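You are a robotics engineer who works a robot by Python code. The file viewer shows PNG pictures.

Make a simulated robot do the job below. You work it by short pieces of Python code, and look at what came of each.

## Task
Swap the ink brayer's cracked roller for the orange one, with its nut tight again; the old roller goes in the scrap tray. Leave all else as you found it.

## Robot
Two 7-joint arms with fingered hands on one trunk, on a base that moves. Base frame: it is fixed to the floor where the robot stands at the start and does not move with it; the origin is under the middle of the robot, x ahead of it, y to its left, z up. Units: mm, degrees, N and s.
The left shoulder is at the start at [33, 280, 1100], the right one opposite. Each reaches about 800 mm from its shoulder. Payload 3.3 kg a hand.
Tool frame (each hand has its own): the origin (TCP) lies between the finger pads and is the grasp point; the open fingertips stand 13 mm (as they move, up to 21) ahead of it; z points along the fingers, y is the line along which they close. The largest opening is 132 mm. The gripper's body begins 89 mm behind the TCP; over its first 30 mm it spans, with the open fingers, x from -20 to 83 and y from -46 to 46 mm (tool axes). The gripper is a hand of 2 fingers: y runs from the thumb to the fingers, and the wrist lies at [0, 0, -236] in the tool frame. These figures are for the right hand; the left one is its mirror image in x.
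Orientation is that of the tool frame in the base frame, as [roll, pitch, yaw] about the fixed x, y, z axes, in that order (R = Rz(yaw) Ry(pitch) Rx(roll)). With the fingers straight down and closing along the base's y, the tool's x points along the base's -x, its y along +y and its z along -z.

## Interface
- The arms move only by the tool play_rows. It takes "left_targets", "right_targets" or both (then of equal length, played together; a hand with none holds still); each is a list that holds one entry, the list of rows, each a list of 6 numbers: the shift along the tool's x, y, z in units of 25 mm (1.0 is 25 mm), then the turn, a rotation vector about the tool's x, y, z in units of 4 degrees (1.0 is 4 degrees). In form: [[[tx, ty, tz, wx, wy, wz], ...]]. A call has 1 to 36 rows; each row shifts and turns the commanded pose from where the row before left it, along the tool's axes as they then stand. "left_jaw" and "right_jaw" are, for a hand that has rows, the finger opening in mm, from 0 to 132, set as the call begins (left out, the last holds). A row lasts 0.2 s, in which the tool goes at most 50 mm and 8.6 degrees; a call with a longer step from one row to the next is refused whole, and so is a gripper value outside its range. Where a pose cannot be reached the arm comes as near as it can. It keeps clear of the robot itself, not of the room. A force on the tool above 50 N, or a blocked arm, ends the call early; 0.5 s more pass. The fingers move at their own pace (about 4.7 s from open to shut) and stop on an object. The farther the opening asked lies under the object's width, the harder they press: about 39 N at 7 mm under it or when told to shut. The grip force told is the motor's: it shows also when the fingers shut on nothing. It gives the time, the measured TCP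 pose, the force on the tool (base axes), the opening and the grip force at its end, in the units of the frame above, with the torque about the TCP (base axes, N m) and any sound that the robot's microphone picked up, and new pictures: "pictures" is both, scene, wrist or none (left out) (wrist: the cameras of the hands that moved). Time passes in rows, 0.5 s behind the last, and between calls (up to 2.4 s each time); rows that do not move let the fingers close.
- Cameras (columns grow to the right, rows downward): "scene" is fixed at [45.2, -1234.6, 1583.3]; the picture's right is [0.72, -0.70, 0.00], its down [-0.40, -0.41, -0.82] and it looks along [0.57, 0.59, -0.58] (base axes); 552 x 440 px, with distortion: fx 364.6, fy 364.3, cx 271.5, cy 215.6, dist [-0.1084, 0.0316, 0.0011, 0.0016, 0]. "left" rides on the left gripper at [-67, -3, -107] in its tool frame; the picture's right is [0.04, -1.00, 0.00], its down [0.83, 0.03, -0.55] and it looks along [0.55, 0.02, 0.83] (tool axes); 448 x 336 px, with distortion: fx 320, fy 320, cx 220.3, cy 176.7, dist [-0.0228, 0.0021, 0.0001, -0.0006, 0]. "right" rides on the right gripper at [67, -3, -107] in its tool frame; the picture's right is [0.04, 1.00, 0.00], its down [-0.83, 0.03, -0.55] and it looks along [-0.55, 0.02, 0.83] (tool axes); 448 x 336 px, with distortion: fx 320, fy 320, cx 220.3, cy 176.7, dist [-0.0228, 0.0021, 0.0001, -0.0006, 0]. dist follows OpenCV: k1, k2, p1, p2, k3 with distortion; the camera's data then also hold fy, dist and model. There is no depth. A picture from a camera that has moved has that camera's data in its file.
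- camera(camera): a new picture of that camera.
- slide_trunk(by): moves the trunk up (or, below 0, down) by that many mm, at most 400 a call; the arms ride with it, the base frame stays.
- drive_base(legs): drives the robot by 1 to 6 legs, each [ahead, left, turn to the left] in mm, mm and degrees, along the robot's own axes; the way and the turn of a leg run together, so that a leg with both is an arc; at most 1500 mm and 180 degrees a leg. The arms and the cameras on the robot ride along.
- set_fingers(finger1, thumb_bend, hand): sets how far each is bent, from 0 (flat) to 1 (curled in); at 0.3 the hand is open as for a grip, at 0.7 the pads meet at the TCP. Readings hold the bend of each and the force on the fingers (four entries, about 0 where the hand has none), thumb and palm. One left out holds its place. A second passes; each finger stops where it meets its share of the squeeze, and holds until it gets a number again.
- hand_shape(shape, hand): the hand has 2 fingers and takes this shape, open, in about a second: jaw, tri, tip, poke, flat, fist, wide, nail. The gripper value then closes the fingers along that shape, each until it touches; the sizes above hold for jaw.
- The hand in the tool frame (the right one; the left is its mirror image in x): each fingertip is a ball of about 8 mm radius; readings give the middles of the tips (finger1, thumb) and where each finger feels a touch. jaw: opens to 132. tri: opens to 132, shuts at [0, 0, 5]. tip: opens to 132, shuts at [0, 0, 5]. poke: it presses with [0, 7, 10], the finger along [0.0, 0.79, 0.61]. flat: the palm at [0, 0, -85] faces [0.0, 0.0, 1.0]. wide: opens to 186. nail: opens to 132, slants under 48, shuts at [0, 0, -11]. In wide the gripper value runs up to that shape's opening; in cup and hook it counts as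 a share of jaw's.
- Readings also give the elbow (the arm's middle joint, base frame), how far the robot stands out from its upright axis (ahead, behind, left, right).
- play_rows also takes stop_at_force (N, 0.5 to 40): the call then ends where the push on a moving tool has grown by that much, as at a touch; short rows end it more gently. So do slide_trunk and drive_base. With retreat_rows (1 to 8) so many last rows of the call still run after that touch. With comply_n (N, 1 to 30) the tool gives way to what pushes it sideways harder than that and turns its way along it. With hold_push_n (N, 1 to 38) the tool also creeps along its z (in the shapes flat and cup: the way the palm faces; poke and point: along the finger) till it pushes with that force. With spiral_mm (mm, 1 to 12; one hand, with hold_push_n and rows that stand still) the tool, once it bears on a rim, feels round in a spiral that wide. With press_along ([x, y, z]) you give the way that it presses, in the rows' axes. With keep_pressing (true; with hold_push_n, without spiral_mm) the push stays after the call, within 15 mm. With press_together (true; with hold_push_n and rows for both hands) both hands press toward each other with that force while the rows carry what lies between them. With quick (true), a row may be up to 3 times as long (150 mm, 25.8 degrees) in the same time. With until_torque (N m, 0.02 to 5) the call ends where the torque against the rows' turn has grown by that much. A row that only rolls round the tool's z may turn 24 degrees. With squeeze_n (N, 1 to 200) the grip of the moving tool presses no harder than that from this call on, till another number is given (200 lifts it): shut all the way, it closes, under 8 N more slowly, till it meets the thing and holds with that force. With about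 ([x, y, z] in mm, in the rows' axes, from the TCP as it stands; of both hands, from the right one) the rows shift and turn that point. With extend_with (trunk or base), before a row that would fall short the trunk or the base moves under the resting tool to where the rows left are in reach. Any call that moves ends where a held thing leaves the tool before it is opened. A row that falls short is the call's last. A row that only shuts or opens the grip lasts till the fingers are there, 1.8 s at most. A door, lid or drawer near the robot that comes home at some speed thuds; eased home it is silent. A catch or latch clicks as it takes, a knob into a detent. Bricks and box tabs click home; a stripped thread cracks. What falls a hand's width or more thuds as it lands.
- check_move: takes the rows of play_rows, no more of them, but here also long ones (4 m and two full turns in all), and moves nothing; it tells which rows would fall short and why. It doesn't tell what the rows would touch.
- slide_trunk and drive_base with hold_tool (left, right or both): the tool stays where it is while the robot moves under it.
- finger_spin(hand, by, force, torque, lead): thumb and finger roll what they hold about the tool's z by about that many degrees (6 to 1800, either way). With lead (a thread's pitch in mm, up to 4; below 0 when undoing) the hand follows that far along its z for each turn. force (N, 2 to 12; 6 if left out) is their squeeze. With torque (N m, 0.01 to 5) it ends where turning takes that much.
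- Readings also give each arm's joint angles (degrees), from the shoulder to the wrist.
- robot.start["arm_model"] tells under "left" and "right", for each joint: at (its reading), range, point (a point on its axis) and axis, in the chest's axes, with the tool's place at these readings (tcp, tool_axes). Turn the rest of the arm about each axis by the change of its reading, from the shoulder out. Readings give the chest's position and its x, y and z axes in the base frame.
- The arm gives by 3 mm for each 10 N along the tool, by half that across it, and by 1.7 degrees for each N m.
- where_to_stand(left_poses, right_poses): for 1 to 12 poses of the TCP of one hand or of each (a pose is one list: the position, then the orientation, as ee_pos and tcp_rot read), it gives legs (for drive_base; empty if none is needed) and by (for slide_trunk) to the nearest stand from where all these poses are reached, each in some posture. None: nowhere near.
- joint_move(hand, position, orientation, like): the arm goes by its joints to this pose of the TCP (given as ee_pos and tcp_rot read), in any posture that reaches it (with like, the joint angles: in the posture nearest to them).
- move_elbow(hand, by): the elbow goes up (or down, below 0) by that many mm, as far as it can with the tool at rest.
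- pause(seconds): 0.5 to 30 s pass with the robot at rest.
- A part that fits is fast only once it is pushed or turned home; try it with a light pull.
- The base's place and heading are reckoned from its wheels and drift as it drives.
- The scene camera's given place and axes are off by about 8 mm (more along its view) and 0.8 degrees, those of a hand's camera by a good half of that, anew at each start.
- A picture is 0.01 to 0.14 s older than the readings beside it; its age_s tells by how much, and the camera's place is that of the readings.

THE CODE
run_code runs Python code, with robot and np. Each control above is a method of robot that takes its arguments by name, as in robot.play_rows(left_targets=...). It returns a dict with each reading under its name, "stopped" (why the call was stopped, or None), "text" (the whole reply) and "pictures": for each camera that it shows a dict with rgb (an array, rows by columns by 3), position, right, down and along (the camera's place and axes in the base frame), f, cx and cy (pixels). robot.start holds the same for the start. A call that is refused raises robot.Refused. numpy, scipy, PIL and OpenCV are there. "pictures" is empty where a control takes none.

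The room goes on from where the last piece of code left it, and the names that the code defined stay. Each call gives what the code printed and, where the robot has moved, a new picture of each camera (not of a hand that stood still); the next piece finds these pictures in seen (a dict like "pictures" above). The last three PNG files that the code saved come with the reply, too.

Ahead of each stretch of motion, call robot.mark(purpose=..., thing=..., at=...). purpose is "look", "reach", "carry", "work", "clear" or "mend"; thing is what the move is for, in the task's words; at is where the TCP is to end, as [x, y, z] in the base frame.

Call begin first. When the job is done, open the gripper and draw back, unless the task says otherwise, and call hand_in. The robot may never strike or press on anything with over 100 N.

Request:
begin()

```text
The code runs in /workdir/runs/start0.
t: 0.0
left_ee_pos: [410.0, 157.8, 1029.4]
left_tcp_rot: [-179.9, -0.1, 180.0]
left_force: [-0.6, 0.5, 0.4]
left_moment: [-0.01, -0.02, -0.03]
left_grip_width: 132.0
left_grip_force: 0.0
left_shape: jaw
left_bend: [0.3, 0.3]
left_finger forces: [0.1, 0.0, 0.0, 0.0, 0.0, 0.0]
left_fingertips: [[-0.4, 73.5, 4.7], [0.3, -75.2, 5.1]]
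left_joint angles: [141.1, 7.6, -116.0, 79.4, -83.8, 49.2, -116.7]
left_elbow: [239.2, 295.9, 1306.6]
right_ee_pos: [371.5, -172.5, 1021.3]
right_tcp_rot: [-180.0, -0.2, 180.0]
right_force: [-0.2, -0.5, 0.1]
right_moment: [0.0, -0.02, 0.0]
right_grip_width: 132.0
right_grip_force: 0.1
right_shape: jaw
right_bend: [0.3, 0.3]
right_finger forces: [0.0, 0.0, 0.0, 0.0, 0.0, 0.0]
right_fingertips: [[-0.8, 73.6, 5.1], [0.2, -73.4, 4.8]]
right_joint angles: [141.3, 16.8, -107.9, 96.1, -83.7, 44.7, 74.4]
right_elbow: [230.0, -338.4, 1305.6]
trunk travel left (down, up): [-382.0, 379.0]
robot x, y, heading: [1.7, -1.5, 0.0]
stands out: [502.0, 280.0, 364.0, 403.0]
chest position: [15.8, 0.5, 1100.7]
chest axes: [[0.998, 0.0, -0.064], [0.0, 1.0, 0.0002], [0.064, -0.0002, 0.998]]
at 0 s; pictures: scene, right, left
```

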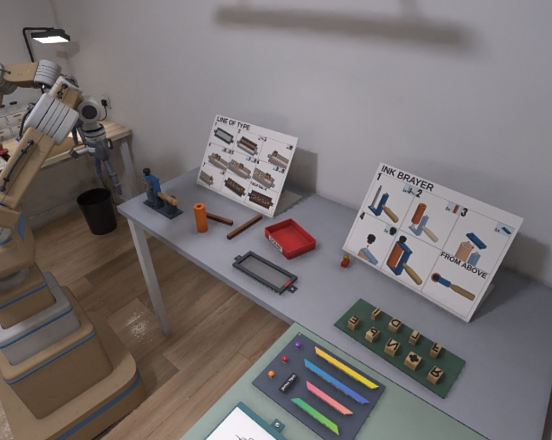

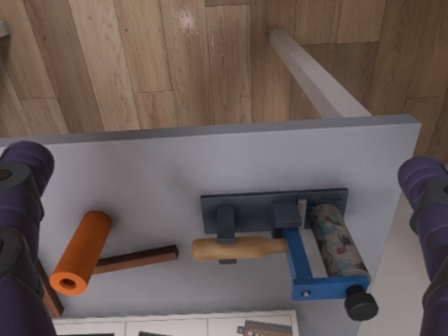

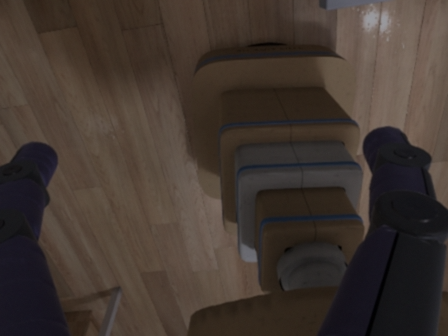

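```python
from PIL import Image
import cv2
print(robot.start.keys())
P=robot.start['pictures']
for k,v in P.items():
    print(k,{a:(b if a!='rgb' else b.shape) for a,b in v.items()})
def up(img,box,s,name):
    x0,y0,x1,y1=box
    c=img[y0:y1,x0:x1]
    c=cv2.resize(c,None,fx=s,fy=s,interpolation=cv2.INTER_CUBIC)
    Image.fromarray(c).save(name)
up(P['scene']['rgb'],(335,150,535,330),6,'a.png')
up(P['scene']['rgb'],(110,140,330,300),5,'b.png')
up(P['right']['rgb'],(180,170,400,336),5,'c.png')
print(robot.start['arm_model'])
```

```text
dict_keys(['stopped', 'text', 't', 'left_ee_pos', 'left_tcp_rot', 'left_force', 'left_moment', 'left_grip_width', 'left_grip_force', 'left_shape', 'left_bend', 'left_finger forces', 'left_fingertips', 'left_joint angles', 'left_elbow', 'right_ee_pos', 'right_tcp_rot', 'right_force', 'right_moment', 'right_grip_width', 'right_grip_force', 'right_shape', 'right_bend', 'right_finger forces', 'right_fingertips', 'right_joint angles', 'right_elbow', 'trunk travel left (down, up)', 'robot x, y, heading', 'stands out', 'chest position', 'chest axes', 'pictures', 'arm_model'])
scene {'position': array([   45.2, -1234.6,  1583.3]), 'right': array([ 0.7164, -0.6977,  0.    ]), 'down': array([-0.4012, -0.412 , -0.8181]), 'along': array([ 0.5708,  0.5861, -0.5751]), 'f': 364.6, 'cx': 271.5, 'cy': 215.6, 'fy': 364.3, 'dist': array([-0.1084,  0.0316,  0.0011,  0.0016,  0.    ]), 'model': 'radial', 'age_s': 0.104, 'rgb': (440, 552, 3)}
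right {'position': array([ 305.2, -174.9, 1129. ]), 'right': array([-3.880e-02,  9.993e-01, -2.000e-04]), 'down': array([0.8328, 0.0325, 0.5525]), 'along': array([ 0.5521,  0.0212, -0.8335]), 'f': 320.0, 'cx': 220.3, 'cy': 176.7, 'fy': 320.0, 'dist': array([-0.0228,  0.0021,  0.0001, -0.0006,  0.    ]), 'model': 'radial', 'age_s': 0.026, 'rgb': (336, 448, 3)}
left {'position': array([ 477.4,  154.9, 1137.4]), 'right': array([-0.0401, -0.9992,  0.0019]), 'down': array([-0.8312,  0.0344,  0.5548]), 'along': array([-0.5544,  0.0207, -0.8319]), 'f': 320.0, 'cx': 220.3, 'cy': 176.7, 'fy': 320.0, 'dist': array([-0.0228,  0.0021,  0.0001, -0.0006,  0.    ]), 'model': 'radial', 'age_s': 0.021, 'rgb': (336, 448, 3)}
{'left': {'at': [141.11, 7.64, -115.99, 79.42, -83.76, 49.17, -116.68], 'range': [[-66.0, 170.0], [-23.0, 147.0], [-147.0, 147.0], [2.0, 144.0], [-84.0, 84.0], [-115.0, 115.0], [-172.0, 172.0]], 'point': [[15.6, 214.4, 0.7], [15.6, 280.5, 0.7], [69.7, 292.1, 68.3], [207.8, 294.0, 220.9], [326.5, 133.7, 236.4], [377.3, 157.7, 193.4], [381.0, 157.7, 138.5]], 'axis': [[0.0, -1.0, 0.0002], [-0.7808, 0.0001, 0.6248], [-0.6193, -0.1331, -0.7738], [0.6654, 0.4342, -0.6072], [-0.5323, -0.2944, -0.7937], [-0.4479, 0.8935, -0.031], [-0.0669, 0.0011, 0.9978]], 'slides': [False, False, False, False, False, False, False], 'tcp': [393.1, 157.5, -42.4], 'tool_axes': [[-0.9978, -0.0001, -0.0669], [0.0, 1.0, -0.0011], [0.0669, -0.0011, -0.9978]]}, 'right': {'at': [141.28, 16.84, -107.93, 96.11, -83.7, 44.68, 74.37], 'range': [[-66.0, 170.0], [-23.0, 147.0], [-147.0, 147.0], [2.0, 144.0], [-84.0, 84.0], [-115.0, 115.0], [-172.0, 172.0]], 'point': [[15.6, -213.9, 0.8], [15.6, -280.0, 0.8], [67.7, -305.3, 66.3], [200.8, -338.5, 219.7], [287.5, -158.5, 229.7], [338.7, -172.0, 182.7], [342.3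, -172.1, 127.9]], 'axis': [[0.0, -1.0, 0.0002], [0.7827, -0.0001, -0.6224], [0.5957, -0.2896, 0.7492], [-0.6891, 0.2949, 0.6619], [0.6362, -0.1911, 0.7475], [0.2691, 0.963, 0.0171], [0.0668, -0.001, -0.9978]], 'slides': [False, False, False, False, False, False, False], 'tcp': [354.5, -172.2, -53.1], 'tool_axes': [[-0.9978, 0.0003, -0.0668], [0.0004, 1.0, -0.001], [0.0668, -0.001, -0.9978]]}}
at 0 s; pictures: a.png, b.png, c.png
```

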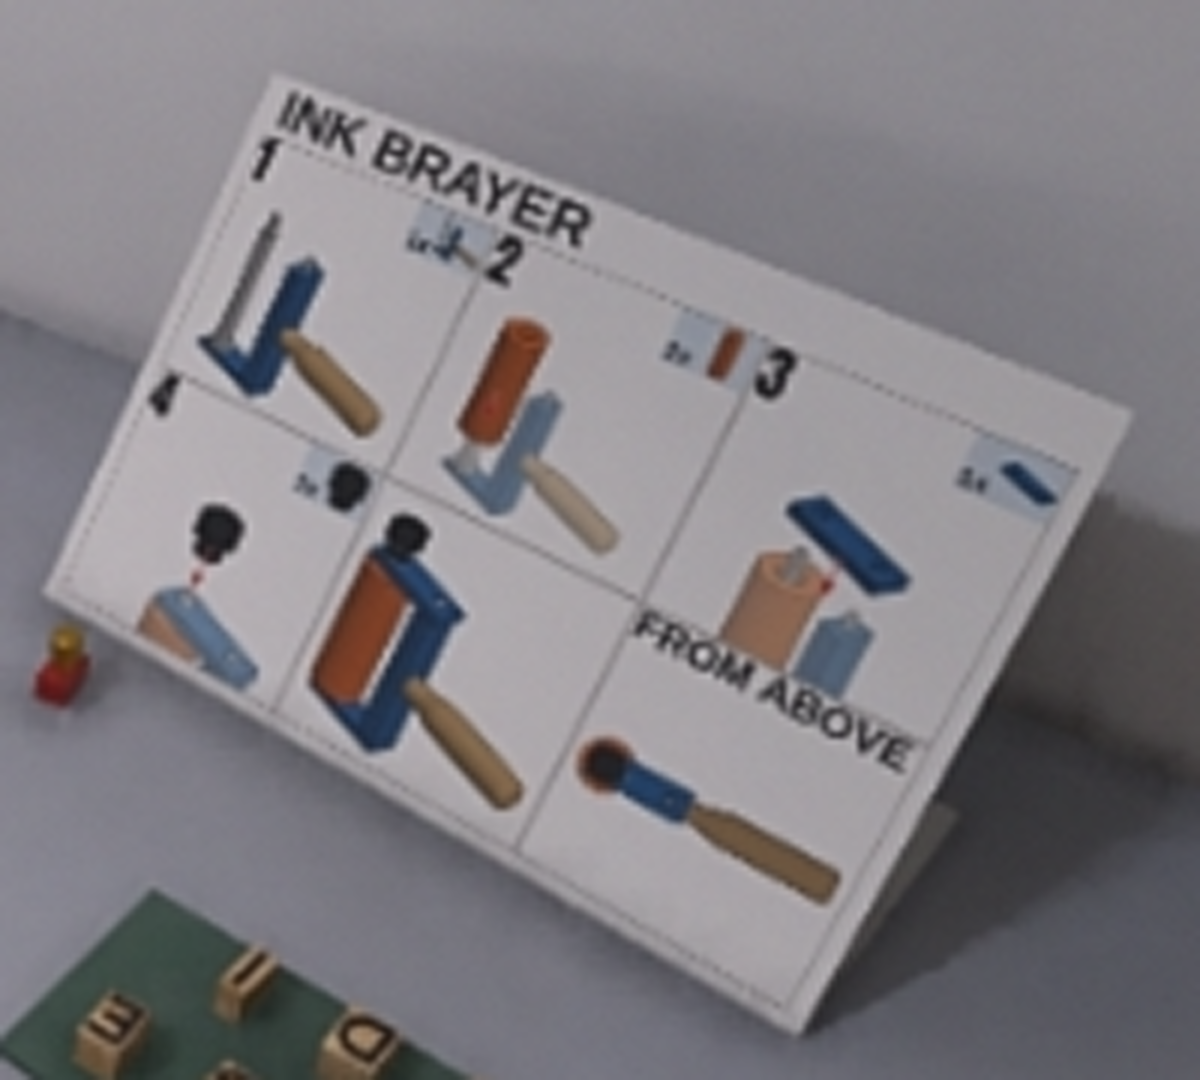

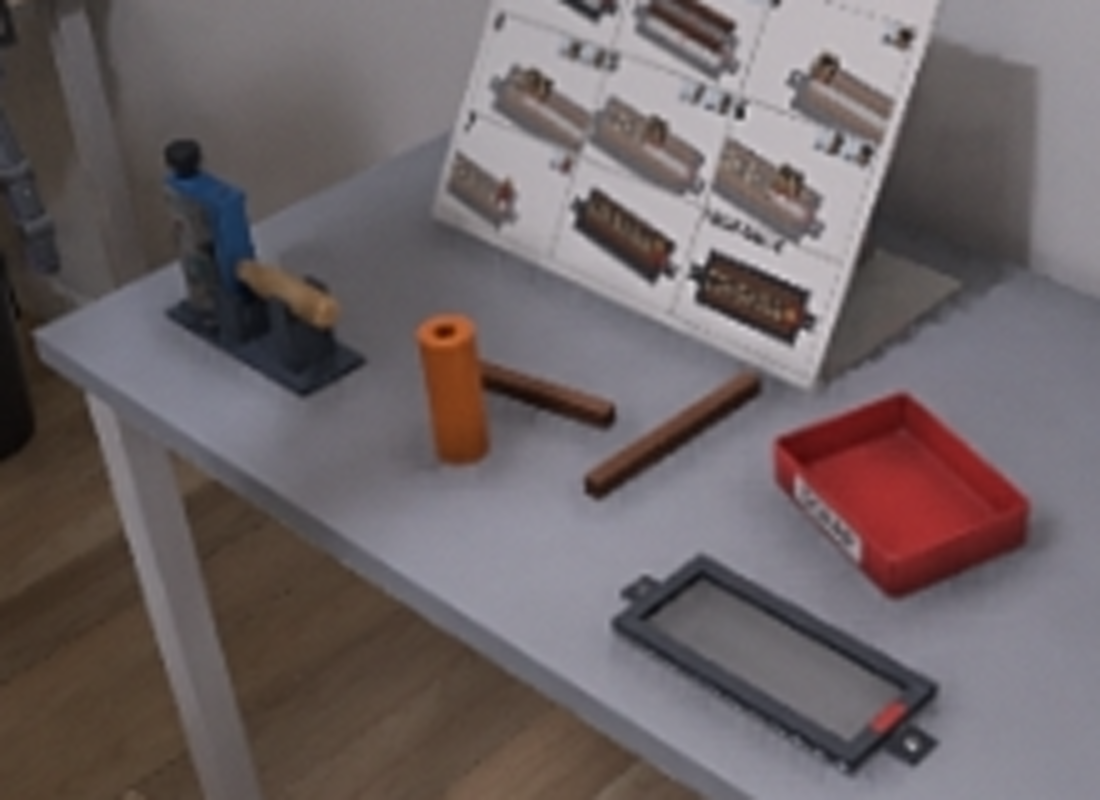

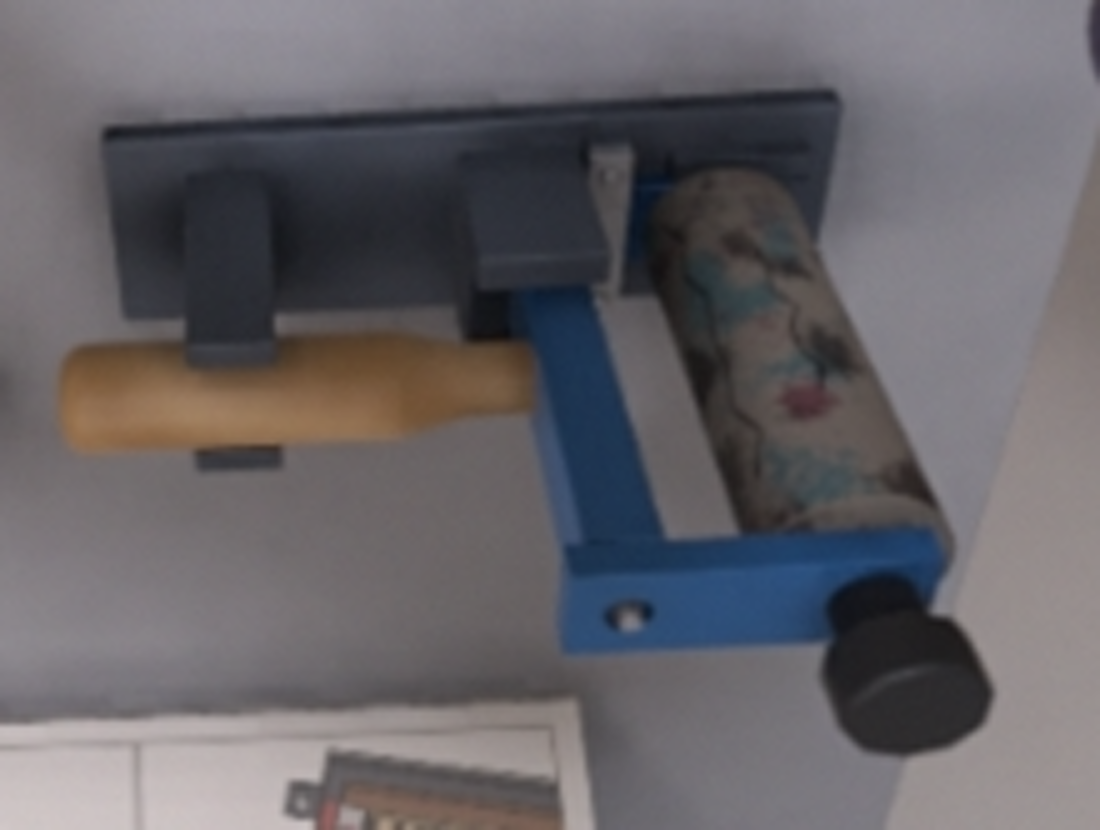

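```python
from scipy.spatial.transform import Rotation as Rot
np.set_printoptions(precision=2,suppress=True)
def K(c): return np.array([[c['f'],0,c['cx']],[0,c.get('fy',c['f']),c['cy']],[0,0,1.]])
def ray(c,u,v):
    p=cv2.undistortPoints(np.array([[[u,v]]],float),K(c),np.array(c['dist'],float))[0,0]
    d=np.array(c['right'])*p[0]+np.array(c['down'])*p[1]+np.array(c['along'])
    return np.array(c['position'],float),d/np.linalg.norm(d)
def proj(c,X):
    X=np.atleast_2d(np.array(X,float))-c['position']
    Y=np.stack([X@c['right'],X@c['down'],X@c['along']],1)
    return cv2.projectPoints(Y,np.zeros(3),np.zeros(3),K(c),np.array(c['dist'],float))[0][:,0]
def tri(*rs):
    A=np.zeros((3,3));b=np.zeros(3)
    for o,d in rs:
        M=np.eye(3)-np.outer(d,d);A+=M;b+=M@o
    X=np.linalg.solve(A,b)
    return X,[round(float(np.linalg.norm(np.cross(X-o,d))),1) for o,d in rs]
def onz(c,u,v,z):
    o,d=ray(c,u,v);return o+d*(z-o[2])/d[2]
S=P['scene'];R0=P['right']
def sb(x,y): return (110+(x+.5)/5-.5,140+(y+.5)/5-.5)
def rc(x,y): return (180+(x+.5)/5-.5,170+(y+.5)/5-.5)
pts={'nut top':(sb(183,149),rc(915,712)),
'table corner':(sb(37,333),(420,122)),
'orange top':(sb(445,329),(69,285)),
'stand corner near -y':(sb(303,390),rc(106,138)),
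'stand corner far -y':(sb(364,360),rc(124,319)),
'stand corner near +y':(sb(166,314),rc(840,100)),
'handle end':(sb(330,312),rc(64,400)),
}
for k,(a,b) in pts.items(): print(k,tri(ray(S,*a),ray(R0,*b)))
up(R0['rgb'],(20,190,200,336),6,'a.png')
up(S['rgb'],(135,160,215,240),12,'b.png')
up(S['rgb'],(0,40,260,440),2.5,'c.png')
```

```text
nut top (array([550.07, -42.14, 956.35]), [7.1, 7.1])
table corner (array([441.27,  62.42, 786.52]), [5.0, 5.0])
orange top (array([ 588.47, -324.85,  907.87]), [5.9, 5.9])
stand corner near -y (array([ 541.6 , -190.15,  810.19]), [5.1, 5.1])
stand corner far -y (array([ 598.81, -185.55,  810.45]), [7.5, 7.5])
stand corner near +y (array([524.45,  -8.8 , 803.81]), [7.7, 7.7])
handle end (array([ 570.52, -196.83,  869.87]), [5.4, 5.4])
at 0 s; pictures: a.png, b.png, c.png
```

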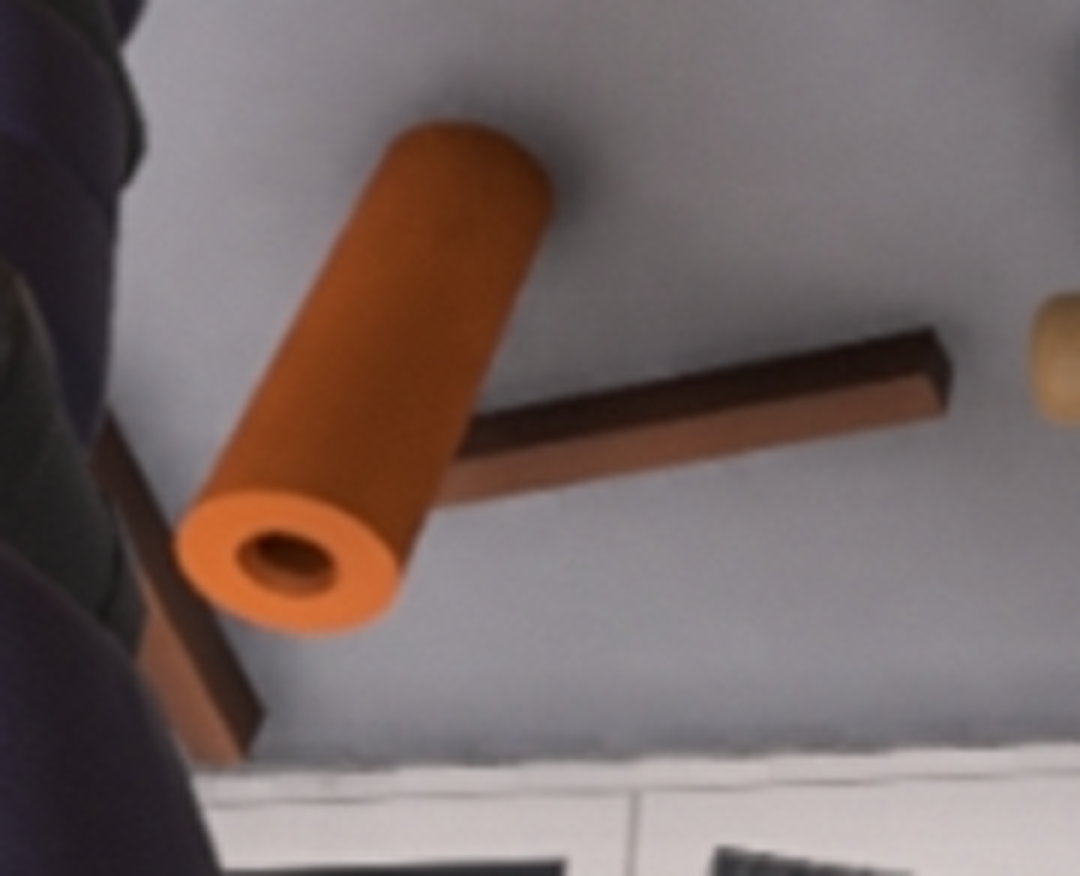

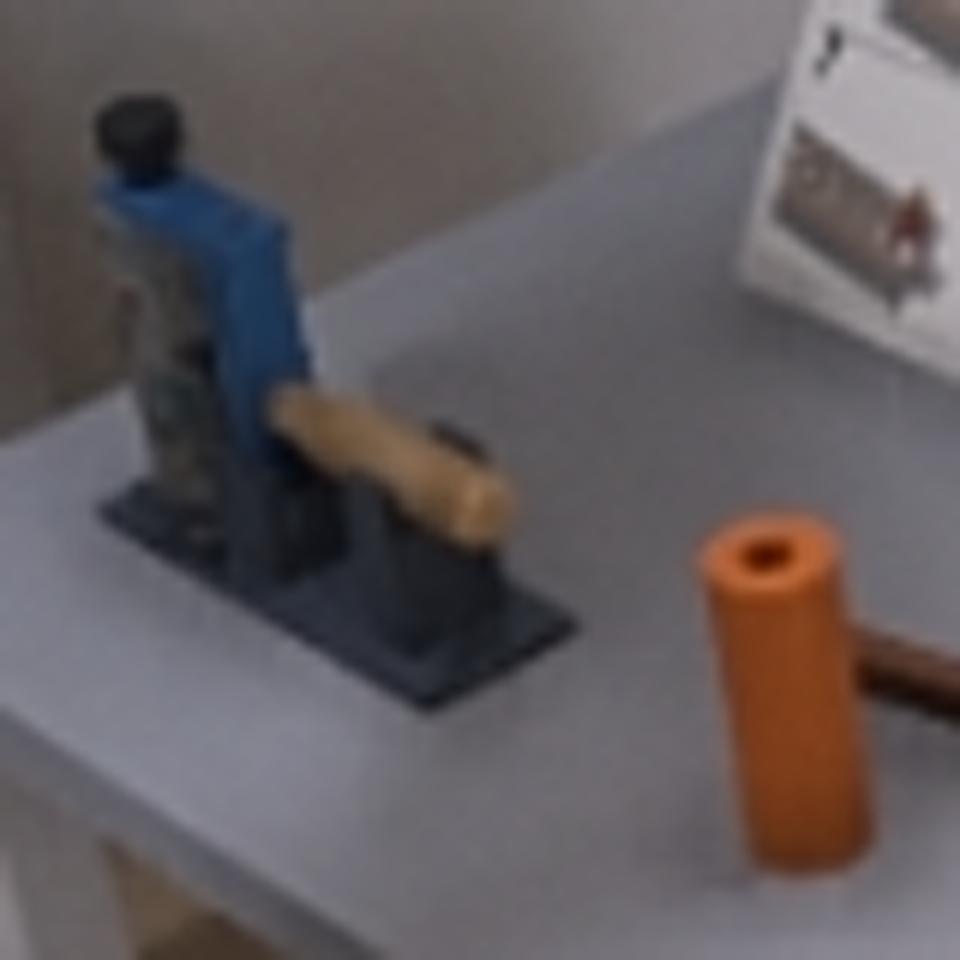

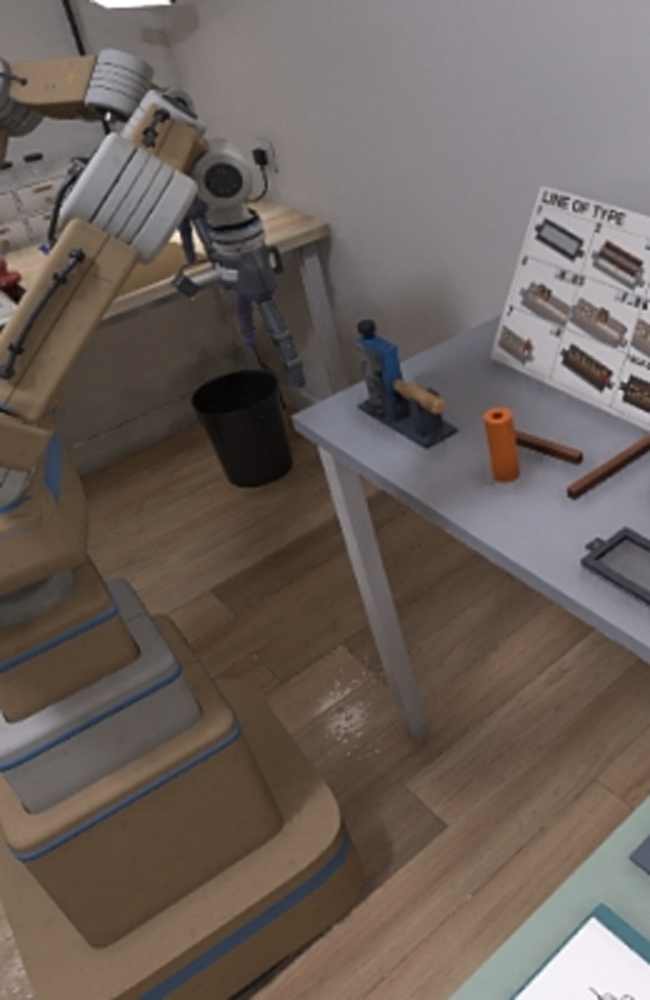

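```python
for k,(p,z) in {'tray l':(sb(775,440),835),'tray far':(sb(903,393),835),'tray r':(sb(1028,503),835),'tray near':(sb(895,562),835),'tray near bottom':(sb(895,598),800),'tray l bottom':(sb(778,475),800),
 'orange bot':(sb(460,447),800),'card l':(sb(433,215),800),'card r':(sb(808,390),800),'stick1 end':(sb(612,425),800),'stick2 a':(sb(595,498),800),'stick2 b':(sb(760,392),800),
 'table edge':(sb(640,798),800),'table corner':(sb(37,333),800),'green table corner':((295,322),800),'green edge':((181,439),800),'table left edge':(sb(445,135),800)}.items():
    print(k,onz(S,*p,z))
for z in (780,790,800):
    print(z,[onz(R0,*p,z) for p in [(420,122),(0,148),(297,310),(55,320),(361,335)]])
print('leg foot',onz(R0,275,35,0),onz(S,418/2.5,40+738/2.5,0))
L0=P['left']
print('base front',onz(L0,270,45,150),onz(L0,270,45,250))
print(proj(S,[[371.5,-246,1016],[371.5,-99,1016]]))
up(S['rgb'],(80,150,140,210),12,'b.png')
up(np.clip(L0['rgb']*2.0,0,255).astype(np.uint8),(0,0,448,336),2,'a.png')
for yawL in (0,180,-45,-90):
    r=robot.where_to_stand(left_poses=[[550,-42,950,180,0,yawL],[550,-42,1010,180,0,yawL]],right_poses=[[552,-70,930,180,0,-90],[550,-42,1060,180,0,180],[588,-325,890,180,0,180],[730,-580,900,180,0,180],[500,-250,810,180,0,-90]])
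    print(yawL,r['text'])
```

```text
tray l [ 721.37 -506.58  835.  ]
tray far [ 824.09 -529.53  835.  ]
tray r [ 792.6  -671.35  835.  ]
tray near [ 688.   -651.19  835.  ]
tray near bottom [ 692.61 -648.13  800.  ]
tray l bottom [ 726.7  -503.42  800.  ]
orange bot [ 586.07 -321.86  800.  ]
card l [762.71 -31.39 800.  ]
card r [ 812.85 -444.78  800.  ]
stick1 end [ 680.86 -377.22  800.  ]
stick2 a [ 619.1  -434.52  800.  ]
stick2 b [ 785.6  -421.82  800.  ]
table edge [ 466.64 -664.21  800.  ]
table corner [429.13  38.18 800.  ]
green table corner [ 524.27 -831.96  800.  ]
green edge [ 135.72 -875.71  800.  ]
table left edge [856.55  85.83 800.  ]
780 [array([449.36,  67.72, 780.  ]), array([ 504.14, -442.06,  780.  ]), array([821.91, -15.06, 780.  ]), array([ 872.64, -464.97,  780.  ]), array([900.58, 126.61, 780.  ])]
790 [array([445.23,  60.77, 790.  ]), array([ 498.44, -434.4 ,  790.  ]), array([807.11, -19.64, 790.  ]), array([ 856.38, -456.66,  790.  ]), array([883.52, 117.97, 790.  ])]
800 [array([441.1 ,  53.82, 800.  ]), array([ 492.74, -426.75,  800.  ]), array([792.3 , -24.22, 800.  ]), array([ 840.12, -448.35,  800.  ]), array([866.46, 109.33, 800.  ])]
leg foot [487.84  11.9    0.  ] [468.48 -18.66   0.  ]
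base front [275.49  15.72 150.  ] [295.94  29.82 250.  ]
[[122.37 191.44]
 [103.23 175.12]]
0 legs: [[225.0, -225.0, 0.0], [0.0, 0.0, 30.0]]
by: 200.0
180 legs: None
by: None
-45 legs: [[225.0, -225.0, 0.0], [0.0, 0.0, 30.0]]
by: 200.0
-90 legs: [[225.0, -225.0, 0.0], [0.0, 0.0, 30.0]]
by: 200.0
at 0 s; pictures: scene, b.png, a.png
```

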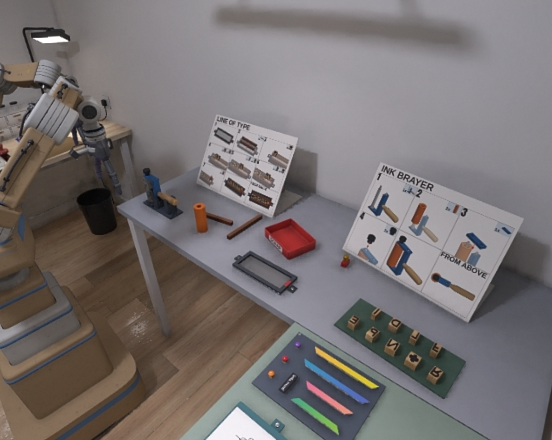

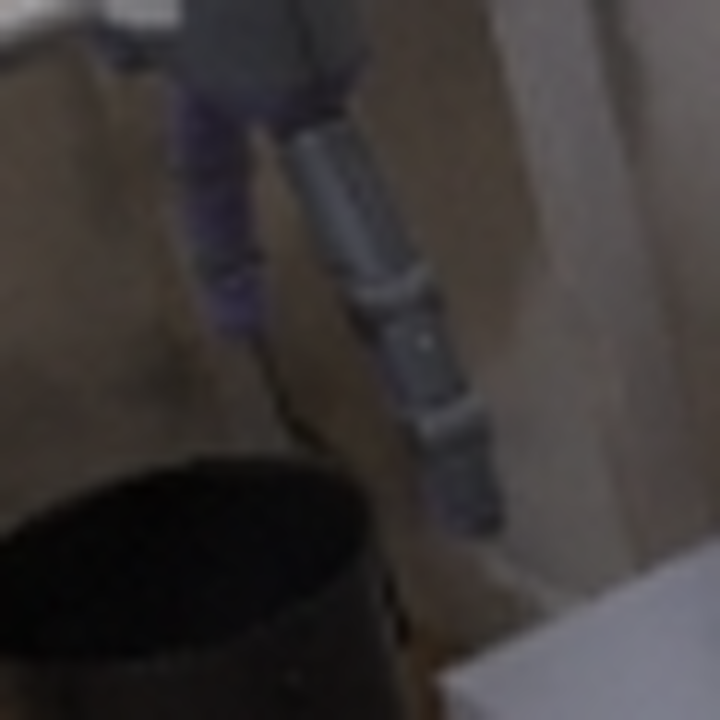

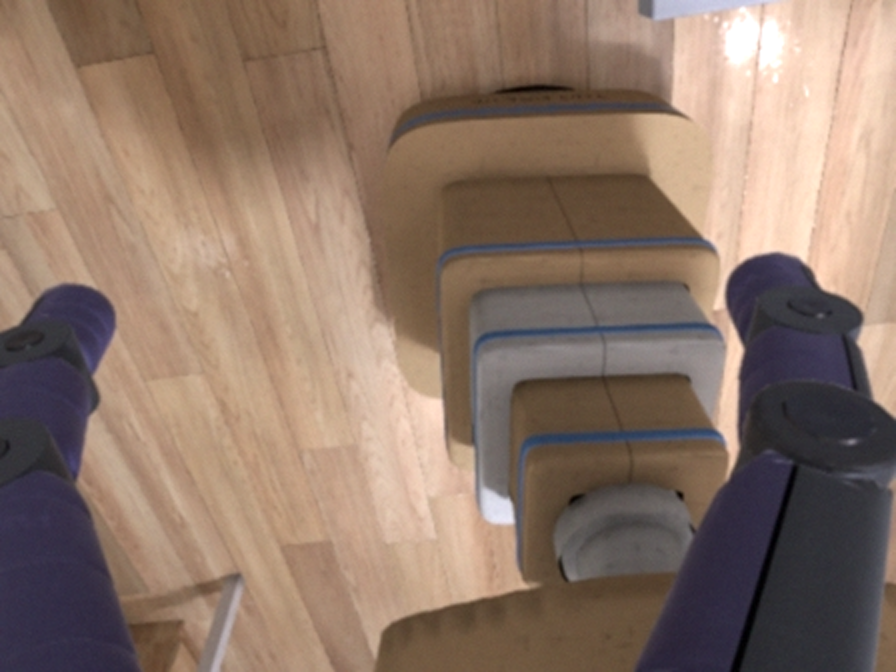

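```python
from scipy.optimize import least_squares
def adj(c,rv,dp=(0,0,0)):
    c=dict(c);M=Rot.from_rotvec(rv).as_matrix()
    for k in('right','down','along'): c[k]=M@np.array(c[k])
    c['position']=np.array(c['position'])+dp
    return c
def res(x):
    c=adj(S,np.radians(x[:3]),x[3:])
    r=list((proj(c,[[371.5,-246,1016],[371.5,-99,1016]])-np.array([[118.3,192.0],[99.4,175.8]])).ravel()/0.6)
    for k,(a,b) in pts.items():
        (o1,d1),(o2,d2)=ray(c,*a),ray(R0,*b);n=np.cross(d1,d2);r.append((o1-o2)@n/np.linalg.norm(n)/4)
    return np.r_[r,x[:3]/0.5,x[3:]/6]
xs=least_squares(res,np.zeros(6),diff_step=1e-3,x_scale=1).x;print(xs,res(xs))
S2=adj(S,np.radians(xs[:3]),xs[3:])
for k,(a,b) in pts.items(): print(k,tri(ray(S2,*a),ray(R0,*b)))
print('corner L/R',tri(ray(L0,326,9),ray(R0,416,114)))
AM=robot.start['arm_model']
def fk(h,q):
    m=AM[h];Rm=np.eye(3);t=np.zeros(3)
    for i in range(7):
        Ri=Rot.from_rotvec(np.array(m['axis'][i])*np.radians(q[i]-m['at'][i])).as_matrix();p=np.array(m['point'][i])
        t=t+Rm@(p-Ri@p);Rm=Rm@Ri
    return Rm@np.array(m['tcp'])+t,Rm@np.array(m['tool_axes']).T
CH=np.array(robot.start['chest axes']).T;CP=np.array(robot.start['chest position'])
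p,Rm=fk('right',AM['right']['at']);print(CH@p+CP,CH@Rm)
def Rof(rpy): return Rot.from_euler('xyz',rpy,degrees=True).as_matrix()
def ik(h,pos,rpy,base,dz,q0=None):
    B=Rof([0,0,base[2]]);C=B@CH;cp=B@(CP-[1.7,-1.5,0])+[base[0],base[1],dz]
    pt=C.T@(np.array(pos)-cp);Rt=C.T@Rof(rpy);rg=np.array(AM[h]['range']);mid=rg.mean(1);hw=(rg[:,1]-rg[:,0])/2
    def f(q):
        p,Rm=fk(h,q);return np.r_[p-pt,200*Rot.from_matrix(Rt.T@Rm).as_rotvec(),0.5*((q-mid)/hw)**4]
    s=least_squares(f,np.clip(AM[h]['at'] if q0 is None else q0,rg[:,0]+1,rg[:,1]-1),bounds=(rg[:,0],rg[:,1]),max_nfev=60)
    return s.x,np.linalg.norm(s.fun[:6])
for base,dz in [((170,-170,6),200),((200,-250,6),200)]:
    print(base,dz)
    for h,ps in [('left',[550,-42,950,180,0,180]),('left',[550,-42,950,180,0,90]),('left',[550,-42,950,180,0,0]),('left',[550,-42,950,180,0,-84]),('right',[550,-70,930,180,0,-84]),('right',[550,-70,930,180,0,96]),('right',[550,-42,1060,180,0,186]),('right',[588,-325,890,180,0,186]),('right',[755,-590,900,180,0,186]),('right',[520,-250,810,180,0,-84])]:
        print(h,ps,*ik(h,ps[:3],ps[3:],base,dz))
```

```text
[-0.07 -0.66 -0.14  2.21 -3.26 -1.43] [ 0.17  0.84  0.05  0.45  1.92 -1.18  0.48 -0.54  0.82  0.69  0.04 -0.14
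 -1.32 -0.28  0.37 -0.54 -0.24]
nut top (array([568.08, -32.16, 947.95]), [3.8, 3.8])
table corner (array([452.35,  68.8 , 778.89]), [2.4, 2.4])
orange top (array([ 599.4 , -328.03,  905.66]), [1.0, 1.0])
stand corner near -y (array([ 553.22, -190.13,  805.12]), [1.1, 1.1])
stand corner far -y (array([ 611.97, -185.06,  805.06]), [1.6, 1.6])
stand corner near +y (array([539.  ,  -1.25, 794.02]), [1.4, 1.4])
handle end (array([ 583.11, -196.76,  865.13]), [0.1, 0.1])
corner L/R (array([436.96,  52.79, 788.91]), [0.8, 0.8])
[ 366.19 -171.69 1024.98] [[-1.  0.  0.]
 [ 0.  1. -0.]
 [-0. -0. -1.]]
(170, -170, 6) 200
left [550, -42, 950, 180, 0, 180] [ 103.33    0.44 -117.6    86.08  -63.14   11.67 -100.  ] 0.0009104955069093904
left [550, -42, 950, 180, 0, 90] [ 118.99  -11.81 -146.06   91.85  -27.96   23.32 -172.  ] 0.004910104316298746
left [550, -42, 950, 180, 0, 0] [ 102.85    0.65 -116.8    85.9   -63.98   11.22   79.59] 0.002712206268580008
left [550, -42, 950, 180, 0, -84] [ 103.19    0.51 -117.37   86.04  -63.39   11.54   -4.12] 0.0009051622681029201
right [550, -70, 930, 180, 0, -84] [ 86.73 -23.   -98.23  46.49 -78.33  -0.97 -20.16] 14.173381900914283
right [550, -70, 930, 180, 0, 96] [ 86.7  -23.   -98.15  46.51 -78.36  -1.05 159.84] 14.210575900859277
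right [550, -42, 1060, 180, 0, 186] [ 113.82  -23.   -107.69   59.99  -70.17   27.51   86.58] 25.39949374525716
right [588, -325, 890, 180, 0, 186] [  92.99   20.12 -116.35   89.65  -63.49   -0.26   69.56] 0.0005114167972187596
right [755, -590, 900, 180, 0, 186] [  85.28   21.21 -147.     18.02  -45.99   48.47   24.1 ] 18.758576289689014
right [520, -250, 810, 180, 0, -84] [  79.06    6.68 -116.25   84.35  -60.9   -11.57  -11.99] 0.008471777773687838
(200, -250, 6) 200
left [550, -42, 950, 180, 0, 180] [ 104.95   16.7  -118.72  103.44  -62.92    5.04 -100.85] 0.00041208823007152207
left [550, -42, 950, 180, 0, 90] [ 122.37   -0.86 -147.    109.24  -31.18   10.73 -172.  ] 16.737478045888082
left [550, -42, 950, 180, 0, 0] [ 104.81   16.77 -118.5   103.43  -63.13    4.96   79.08] 0.0004315811546894536
left [550, -42, 950, 180, 0, -84] [ 104.84   16.76 -118.54  103.43  -63.1     4.97   -4.91] 0.0004277393594078269
right [550, -70, 930, 180, 0, -84] [ 81.47 -23.   -90.44  53.4  -74.16 -11.74 -16.42] 52.17193526733619
right [550, -70, 930, 180, 0, 96] [ 81.46 -23.   -90.43  53.44 -74.15 -11.76 163.59] 52.22975547741876
right [550, -42, 1060, 180, 0, 186] [ 110.28  -23.   -100.42   64.53  -65.34   18.15   93.13] 64.66001625566695
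right [588, -325, 890, 180, 0, 186] [  92.99    6.5  -116.53   87.63  -63.41    0.62   81.37] 0.0006719828216015545
right [755, -590, 900, 180, 0, 186] [  88.25   17.2  -134.16   26.77  -60.21   36.72   21.68] 0.007554369143372854
right [520, -250, 810, 180, 0, -84] [  74.72   -7.54 -111.74   73.13  -66.42  -12.35   -8.35] 0.0017446213712795932
at 0 s; pictures: none, as the robot has not moved
```

```python
def rpyof(M): return Rot.from_matrix(M).as_euler('xyz',degrees=True)
def tilt(yaw,a): return rpyof(Rof([180,0,yaw])@Rot.from_rotvec([0,np.radians(a),0]).as_matrix())
print(Rof(tilt(-95,-45)),Rof(tilt(-103,45)))
poses=[('left',[555,-38,945],[180,0,-85]),('left',[557,-65,990],[180,0,-85]),('left',[490,-20,805],[180,0,-85]),
('right',[555,-38,900],[180,0,200]),('right',[555,-38,1060],[180,0,200]),('right',[595,-325,880],[180,0,200]),
('right',[555,-38,900],tilt(-85,-40)),('right',[555,-38,1060],tilt(-85,-40)),('right',[775,-560,820],tilt(-103,45)),('right',[755,-570,890],[180,0,200])]
def marg(h,q):
    rg=np.array(AM[h]['range']);return np.minimum(q-rg[:,0],rg[:,1]-q).min()
for base,dz in [((150,-80,6),200),((170,-130,15),200),((200,-200,25),200),((225,-225,30),200),((225,-225,30),120),((200,-200,25),280)]:
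    B=Rof([0,0,base[2]]);print(base,dz,'leg in robot',(B.T@(np.array([488,12,0])-[base[0],base[1],0]))[:2])
    for h,p,o in poses:
        q,e=ik(h,p,o,base,dz,[100,0,-115,80,-60,10,0]);print('  ',h,p,q.round(0),round(e,1),round(marg(h,q)))
```

```text
[[-0.06 -1.    0.06]
 [-0.7   0.09  0.7 ]
 [-0.71  0.   -0.71]] [[-0.16 -0.97 -0.16]
 [-0.69  0.22 -0.69]
 [ 0.71 -0.   -0.71]]
(150, -80, 6) 200 leg in robot [345.77  56.17]
   left [555, -38, 945] [  99.  -19. -118.   57.  -67.   20.  -12.] 0.0 4
   left [557, -65, 990] [ 102.  -23. -111.   51.  -75.   21.  -16.] 3.1 0
   left [490, -20, 805] [  73.  -12. -109.   59.  -67.  -10.  -19.] 0.0 11
   right [555, -38, 900] [  87.  -19. -109.   46.  -73.    7.   53.] 0.0 4
   right [555, -38, 1060] [ 119.  -16. -119.   68.  -65.   36.   72.] 0.0 7
   right [595, -325, 880] [  90.   33. -114.   85.  -64.   -0.   38.] 0.0 20
   right [555, -38, 900] [ 72.  21. -95.  81. -40.   4. -34.] 0.0 44
   right [555, -38, 1060] [ 94.  25. -92.  98. -49.  11. -12.] 0.0 35
   right [775, -560, 820] [  71.   11. -147.   14.  -54.    9.  -49.] 100.4 0
   right [755, -570, 890] [  82.   27. -147.   14.  -37.   47.    9.] 43.2 0
(170, -130, 15) 200 leg in robot [343.92  54.86]
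   left [555, -38, 945] [  99.  -20. -117.   59.  -67.   19.  -19.] 0.0 3
   left [557, -65, 990] [ 100.  -23. -105.   52.  -78.   16.  -24.] 3.5 0
   left [490, -20, 805] [  73.  -11. -110.   62.  -67.  -10.  -25.] 0.0 12
   right [555, -38, 900] [  90.  -15. -112.   58.  -70.    8.   70.] 0.0 8
   right [555, -38, 1060] [ 119.  -13. -115.   74.  -67.   32.   83.] 0.0 10
   right [595, -325, 880] [  90.   41. -115.  102.  -64.   -8.   55.] 0.0 20
   right [555, -38, 900] [ 71.  26. -96.  93. -36.  -7. -25.] 0.0 48
   right [555, -38, 1060] [ 93.  29. -90. 109. -49.  -0.  -1.] 0.0 35
   right [775, -560, 820] [  70.   14. -147.   15.  -62.   13.  -43.] 66.3 0
   right [755, -570, 890] [  82.   33. -147.   17.  -47.   53.    6.] 1.6 0
(200, -200, 25) 200 leg in robot [350.61  70.42]
   left [555, -38, 945] [  99.  -18. -116.   64.  -67.   17.  -26.] 0.0 5
   left [557, -65, 990] [ 107.  -22. -117.   64.  -66.   25.  -22.] 0.0 1
   left [490, -20, 805] [  73.   -8. -110.   66.  -66.  -11.  -35.] 0.0 15
   right [555, -38, 900] [  88.  -16. -110.   57.  -72.    5.   80.] 0.0 7
   right [555, -38, 1060] [ 120.  -14. -116.   75.  -64.   33.   96.] 0.0 9
   right [595, -325, 880] [  90.   42. -116.  117.  -65.  -15.   77.] 0.0 19
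   right [555, -38, 900] [ 68.  26. -95.  99. -34. -20. -16.] 0.0 45
   right [555, -38, 1060] [ 94.  27. -91. 115. -50. -12.  14.] 0.0 29
   right [775, -560, 820] [  68.   15. -147.   17.  -72.   19.  -36.] 31.1 0
   right [755, -570, 890] [  86.   68. -108.   69.  -66.    6.    8.] 0.0 18
(225, -225, 30) 200 leg in robot [346.26  73.75]
   left [555, -38, 945] [ 100.  -17. -115.   68.  -67.   16.  -29.] 0.0 6
   left [557, -65, 990] [ 108.  -21. -115.   69.  -66.   23.  -23.] 0.0 2
   left [490, -20, 805] [  74.   -7. -111.   70.  -66.  -12.  -38.] 0.0 16
   right [555, -38, 900] [  90.  -15. -112.   63.  -70.    6.   90.] 0.0 8
   right [555, -38, 1060] [ 120.  -13. -114.   78.  -66.   31.  102.] 0.0 10
   right [595, -325, 880] [  89.   42. -118.  125.  -65.  -20.   89.] 0.0 19
   right [555, -38, 900] [ 66.  26. -95. 104. -33. -28. -11.] 0.0 40
   right [555, -38, 1060] [ 95.  26. -93. 120. -51. -18.  23.] 0.0 24
   right [775, -560, 820] [  66.   17. -147.   19.  -76.   22.  -32.] 10.3 0
   right [755, -570, 890] [  79.   80. -100.   87.  -66.   -1.   17.] 0.0 18
(225, -225, 30) 120 leg in robot [346.26  73.75]
   left [555, -38, 945] [ 115.  -16. -116.   75.  -64.   27.  -23.] 0.0 7
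   left [557, -65, 990] [ 123.  -20. -115.   73.  -63.   36.  -20.] 0.0 3
   left [490, -20, 805] [  91.   -6. -115.   87.  -65.   -1.  -22.] 0.0 17
   right [555, -38, 900] [ 106.  -14. -115.   75.  -66.   19.  100.] 0.0 9
   right [555, -38, 1060] [ 134.  -14. -117.   76.  -62.   46.  102.] 0.0 9
   right [595, -325, 880] [ 109.   42. -122.  136.  -67.   -7.  100.] 0.0 8
   right [555, -38, 900] [ 77.  27. -91. 114. -47. -27.   6.] 0.0 30
   right [555, -38, 1060] [111.  26. -93. 122. -52.  -6.  34.] 0.0 22
   right [775, -560, 820] [  85.   26. -145.   47.  -83.   15.  -25.] 0.0 1
   right [755, -570, 890] [ 112.   84. -117.   93.  -81.    2.   19.] 0.0 3
(200, -200, 25) 280 leg in robot [350.61  70.42]
   left [555, -38, 945] [  83.  -21. -114.   46.  -69.    6.  -40.] 0.0 2
   left [557, -65, 990] [ 84. -23. -99.  44. -80.  -2. -43.] 0.6 0
   left [490, -20, 805] [ 55. -12. -96.  37. -61. -24. -65.] 0.0 11
   right [555, -38, 900] [  74.  -22. -111.   34.  -68.    0.   64.] 0.0 1
   right [555, -38, 1060] [ 104.  -14. -113.   70.  -69.   19.   90.] 0.0 9
   right [595, -325, 880] [  71.   41. -107.  102.  -61.  -23.   63.] 0.0 23
   right [555, -38, 900] [  59.   22. -100.   84.  -23.  -15.  -27.] 0.0 45
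   right [555, -38, 1060] [ 76.  27. -87. 109. -48. -20.  -3.] 0.0 35
   right [775, -560, 820] [  60.   15. -147.   15.  -59.   17.  -29.] 56.0 0
   right [755, -570, 890] [ 66.  59. -96.  54. -58.   6.   2.] 0.0 26
at 0 s; pictures: none, as the robot has not moved
```

```python
def sc(x,y): return (x/2.5,40+y/2.5)
for k,(a,b) in {'st1':((716,255),(236,732)),'st2':((720,338),(174,643)),'st3':((722,442),(100,563))}.items():
    print(k,tri(ray(L0,a[0]/2,a[1]/2),ray(S2,*sc(*b))))
print('leg',tri(ray(R0,275,35),ray(S2,*sc(418,738))))
for k,(p,z) in {'tray l':(sb(775,440),830),'tray far':(sb(903,393),830),'tray r':(sb(1028,503),830),'tray near':(sb(895,562),830),'orange bot':(sb(460,447),795),'card l':(sb(433,215),795),'card r':(sb(808,390),795),'table edge':(sb(640,798),795),'table corner':(sb(37,333),795)}.items():
    print(k,onz(S2,*p,z))
print('card l',tri(ray(S2,*sb(433,215)),ray(R0,297,310)),'stick2 far',tri(ray(S2,*sb(757,378)),ray(R0,60,316)))
up(R0['rgb'],(250,15,440,140),5,'a.png')
up(S['rgb'],(250,205,330,270),12,'b.png')
for base,dz in [((232,-240,30),150),((240,-265,35),150),((255,-290,40),150)]:
    B=Rof([0,0,base[2]]);print(base,dz,'leg in robot',(B.T@(np.array([488,12,0])-[base[0],base[1],0]))[:2])
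    for h,p,o in poses:
        q,e=ik(h,p,o,base,dz,[100,0,-115,80,-60,10,0]);print('  ',h,p,q.round(0),round(e,1),round(marg(h,q)))
```

```text
st1 (array([ 154.83, -161.58,  447.58]), [10.8, 10.8])
st2 (array([ 139.36, -106.01,  612.84]), [4.4, 4.4])
st3 (array([111.66, -57.84, 750.18]), [10.1, 10.1])
leg (array([502.53,  20.18, -55.98]), [5.7, 5.7])
tray l [ 743.7  -502.13  830.  ]
tray far [ 849.12 -524.5   830.  ]
tray r [ 816.58 -668.63  830.  ]
tray near [ 709.31 -648.87  830.  ]
orange bot [ 605.72 -317.2   795.  ]
card l [786.65 -21.28 795.  ]
card r [ 837.53 -439.23  795.  ]
table edge [ 483.57 -663.8   795.  ]
table corner [446.77  43.57 795.  ]
card l (array([784.23, -27.01, 801.81]), [3.1, 3.1]) stick2 far (array([ 800.47, -423.17,  816.28]), [0.6, 0.6])
(232, -240, 30) 150 leg in robot [347.7   90.24]
   left [555, -38, 945] [ 110.  -13. -116.   77.  -64.   22.  -24.] 0.0 10
   left [557, -65, 990] [ 117.  -16. -115.   77.  -64.   29.  -20.] 0.0 7
   left [490, -20, 805] [  86.   -3. -115.   84.  -65.   -6.  -27.] 0.0 19
   right [555, -38, 900] [  99.  -18. -113.   65.  -69.   15.   94.] 0.0 5
   right [555, -38, 1060] [ 129.  -17. -117.   73.  -63.   43.  103.] 0.0 6
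   right [595, -325, 880] [ 102.   37. -121.  132.  -66.  -12.  100.] 0.0 12
   right [555, -38, 900] [ 74.  24. -94. 109. -41. -28.   1.] 0.0 35
   right [555, -38, 1060] [106.  23. -94. 119. -52. -11.  32.] 0.0 25
   right [775, -560, 820] [  77.   21. -143.   36.  -83.   17.  -28.] 0.0 1
   right [755, -570, 890] [  99.   82. -110.   95.  -75.   -1.   23.] 0.0 9
(240, -265, 35) 150 leg in robot [362.03  84.66]
   left [555, -38, 945] [ 109.  -15. -116.   72.  -65.   23.  -31.] 0.0 8
   left [557, -65, 990] [ 117.  -18. -115.   73.  -64.   31.  -27.] 0.0 5
   left [490, -20, 805] [  85.   -4. -115.   80.  -65.   -4.  -35.] 0.0 19
   right [555, -38, 900] [  98.  -16. -113.   64.  -70.   15.   97.] 0.0 7
   right [555, -38, 1060] [ 128.  -16. -117.   73.  -64.   42.  105.] 0.0 7
   right [595, -325, 880] [ 101.   37. -122.  135.  -66.  -14.  109.] 0.0 9
   right [555, -38, 900] [ 70.  24. -89. 109. -45. -33.   3.] 0.0 35
   right [555, -38, 1060] [107.  23. -95. 121. -53. -14.  37.] 0.0 23
   right [775, -560, 820] [  82.   29. -142.   56.  -81.   14.  -14.] 0.0 3
   right [755, -570, 890] [ 14.  91. -26. 105. -75.  -3.  29.] 0.0 9
(255, -290, 40) 150 leg in robot [372.61  81.58]
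   left [555, -38, 945] [ 109.  -16. -117.   70.  -65.   24.  -37.] 0.0 7
   left [557, -65, 990] [ 117.  -19. -116.   71.  -64.   31.  -32.] 0.0 4
   left [490, -20, 805] [  85.   -5. -114.   77.  -65.   -3.  -42.] 0.0 18
   right [555, -38, 900] [ 100.  -16. -115.   66.  -68.   16.  103.] 0.0 7
   right [555, -38, 1060] [ 127.  -15. -116.   72.  -66.   41.  108.] 0.0 8
   right [595, -325, 880] [ 102.   34. -123.  139.  -65.  -16.  120.] 0.0 5
   right [555, -38, 900] [ 68.  24. -87. 111. -47. -38.   8.] 0.0 33
   right [555, -38, 1060] [109.  21. -96. 122. -54. -17.  45.] 0.0 22
   right [775, -560, 820] [  85.   36. -142.   70.  -79.   12.   -3.] 0.0 5
   right [755, -570, 890] [ 62.  99. -78. 115. -71.  -4.  36.] 0.0 13
at 0 s; pictures: a.png, b.png
```

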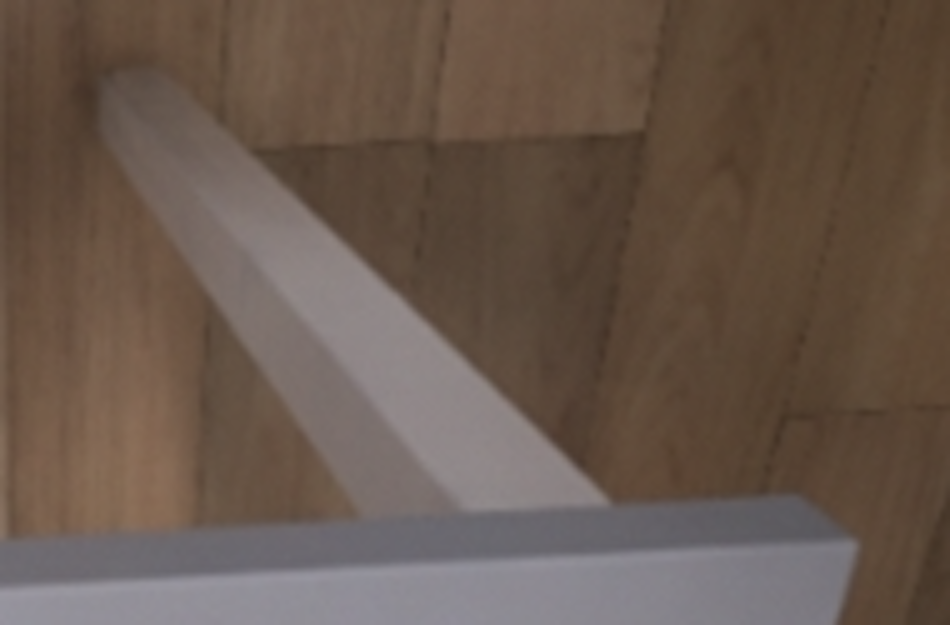

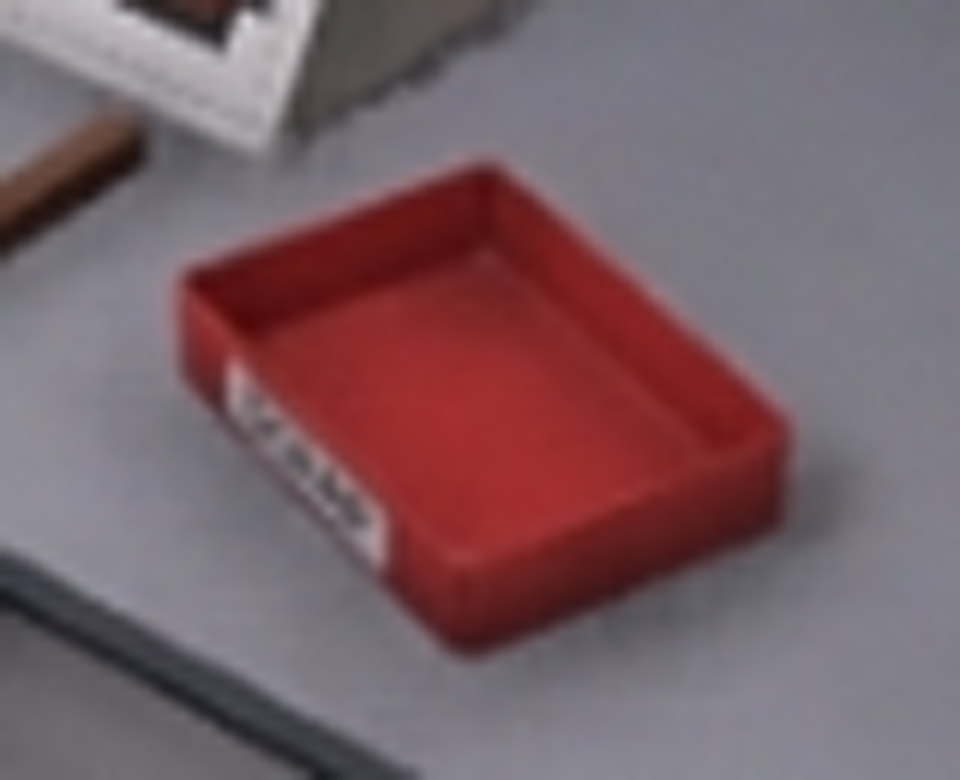

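```python
robot.mark(purpose="reach",thing="the brayer's nut",at=[410,158,1179])
r=robot.slide_trunk(by=150)
print(r['text'])
R1=robot.camera(camera='right')['pictures']['right']
L1=robot.camera(camera='left')['pictures']['left']
```

```text
t: 2.3
left_ee_pos: [411.2, 156.8, 1178.0]
left_tcp_rot: [-179.9, -0.1, 180.0]
left_force: [0.4, 0.1, -0.2]
left_moment: [-0.02, 0.0, 0.03]
left_grip_width: 132.0
left_grip_force: 0.0
left_shape: jaw
left_bend: [0.3, 0.3]
left_finger forces: [0.1, 0.0, 0.0, 0.0, 0.0, 0.0]
left_fingertips: [[-0.4, 73.5, 4.7], [0.3, -75.2, 5.1]]
left_joint angles: [138.1, 5.8, -118.7, 75.9, -83.1, 50.5, -119.1]
left_elbow: [229.7, 283.8, 1455.5]
right_ee_pos: [372.3, -173.1, 1171.9]
right_tcp_rot: [-180.0, -0.2, 180.0]
right_force: [0.0, 0.0, -0.6]
right_moment: [0.0, 0.0, 0.02]
right_grip_width: 132.0
right_grip_force: 0.0
right_shape: jaw
right_bend: [0.3, 0.3]
right_finger forces: [0.0, 0.1, 0.1, 0.0, 0.1, 0.0]
right_fingertips: [[-0.8, 73.6, 5.1], [0.2, -73.4, 4.8]]
right_joint angles: [138.2, 15.7, -109.6, 93.2, -83.5, 44.8, 72.1]
right_elbow: [225.8, -331.2, 1456.7]
trunk travel left (down, up): [-532.0, 229.0]
robot x, y, heading: [1.7, -1.5, 0.0]
stands out: [503.0, 280.0, 356.0, 399.0]
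chest position: [7.1, -0.9, 1249.7]
chest axes: [[0.9999, 0.0, -0.0172], [0.0, 1.0, 0.0002], [0.0172, -0.0002, 0.9999]]
at 2 s; pictures: scene, right, left
```

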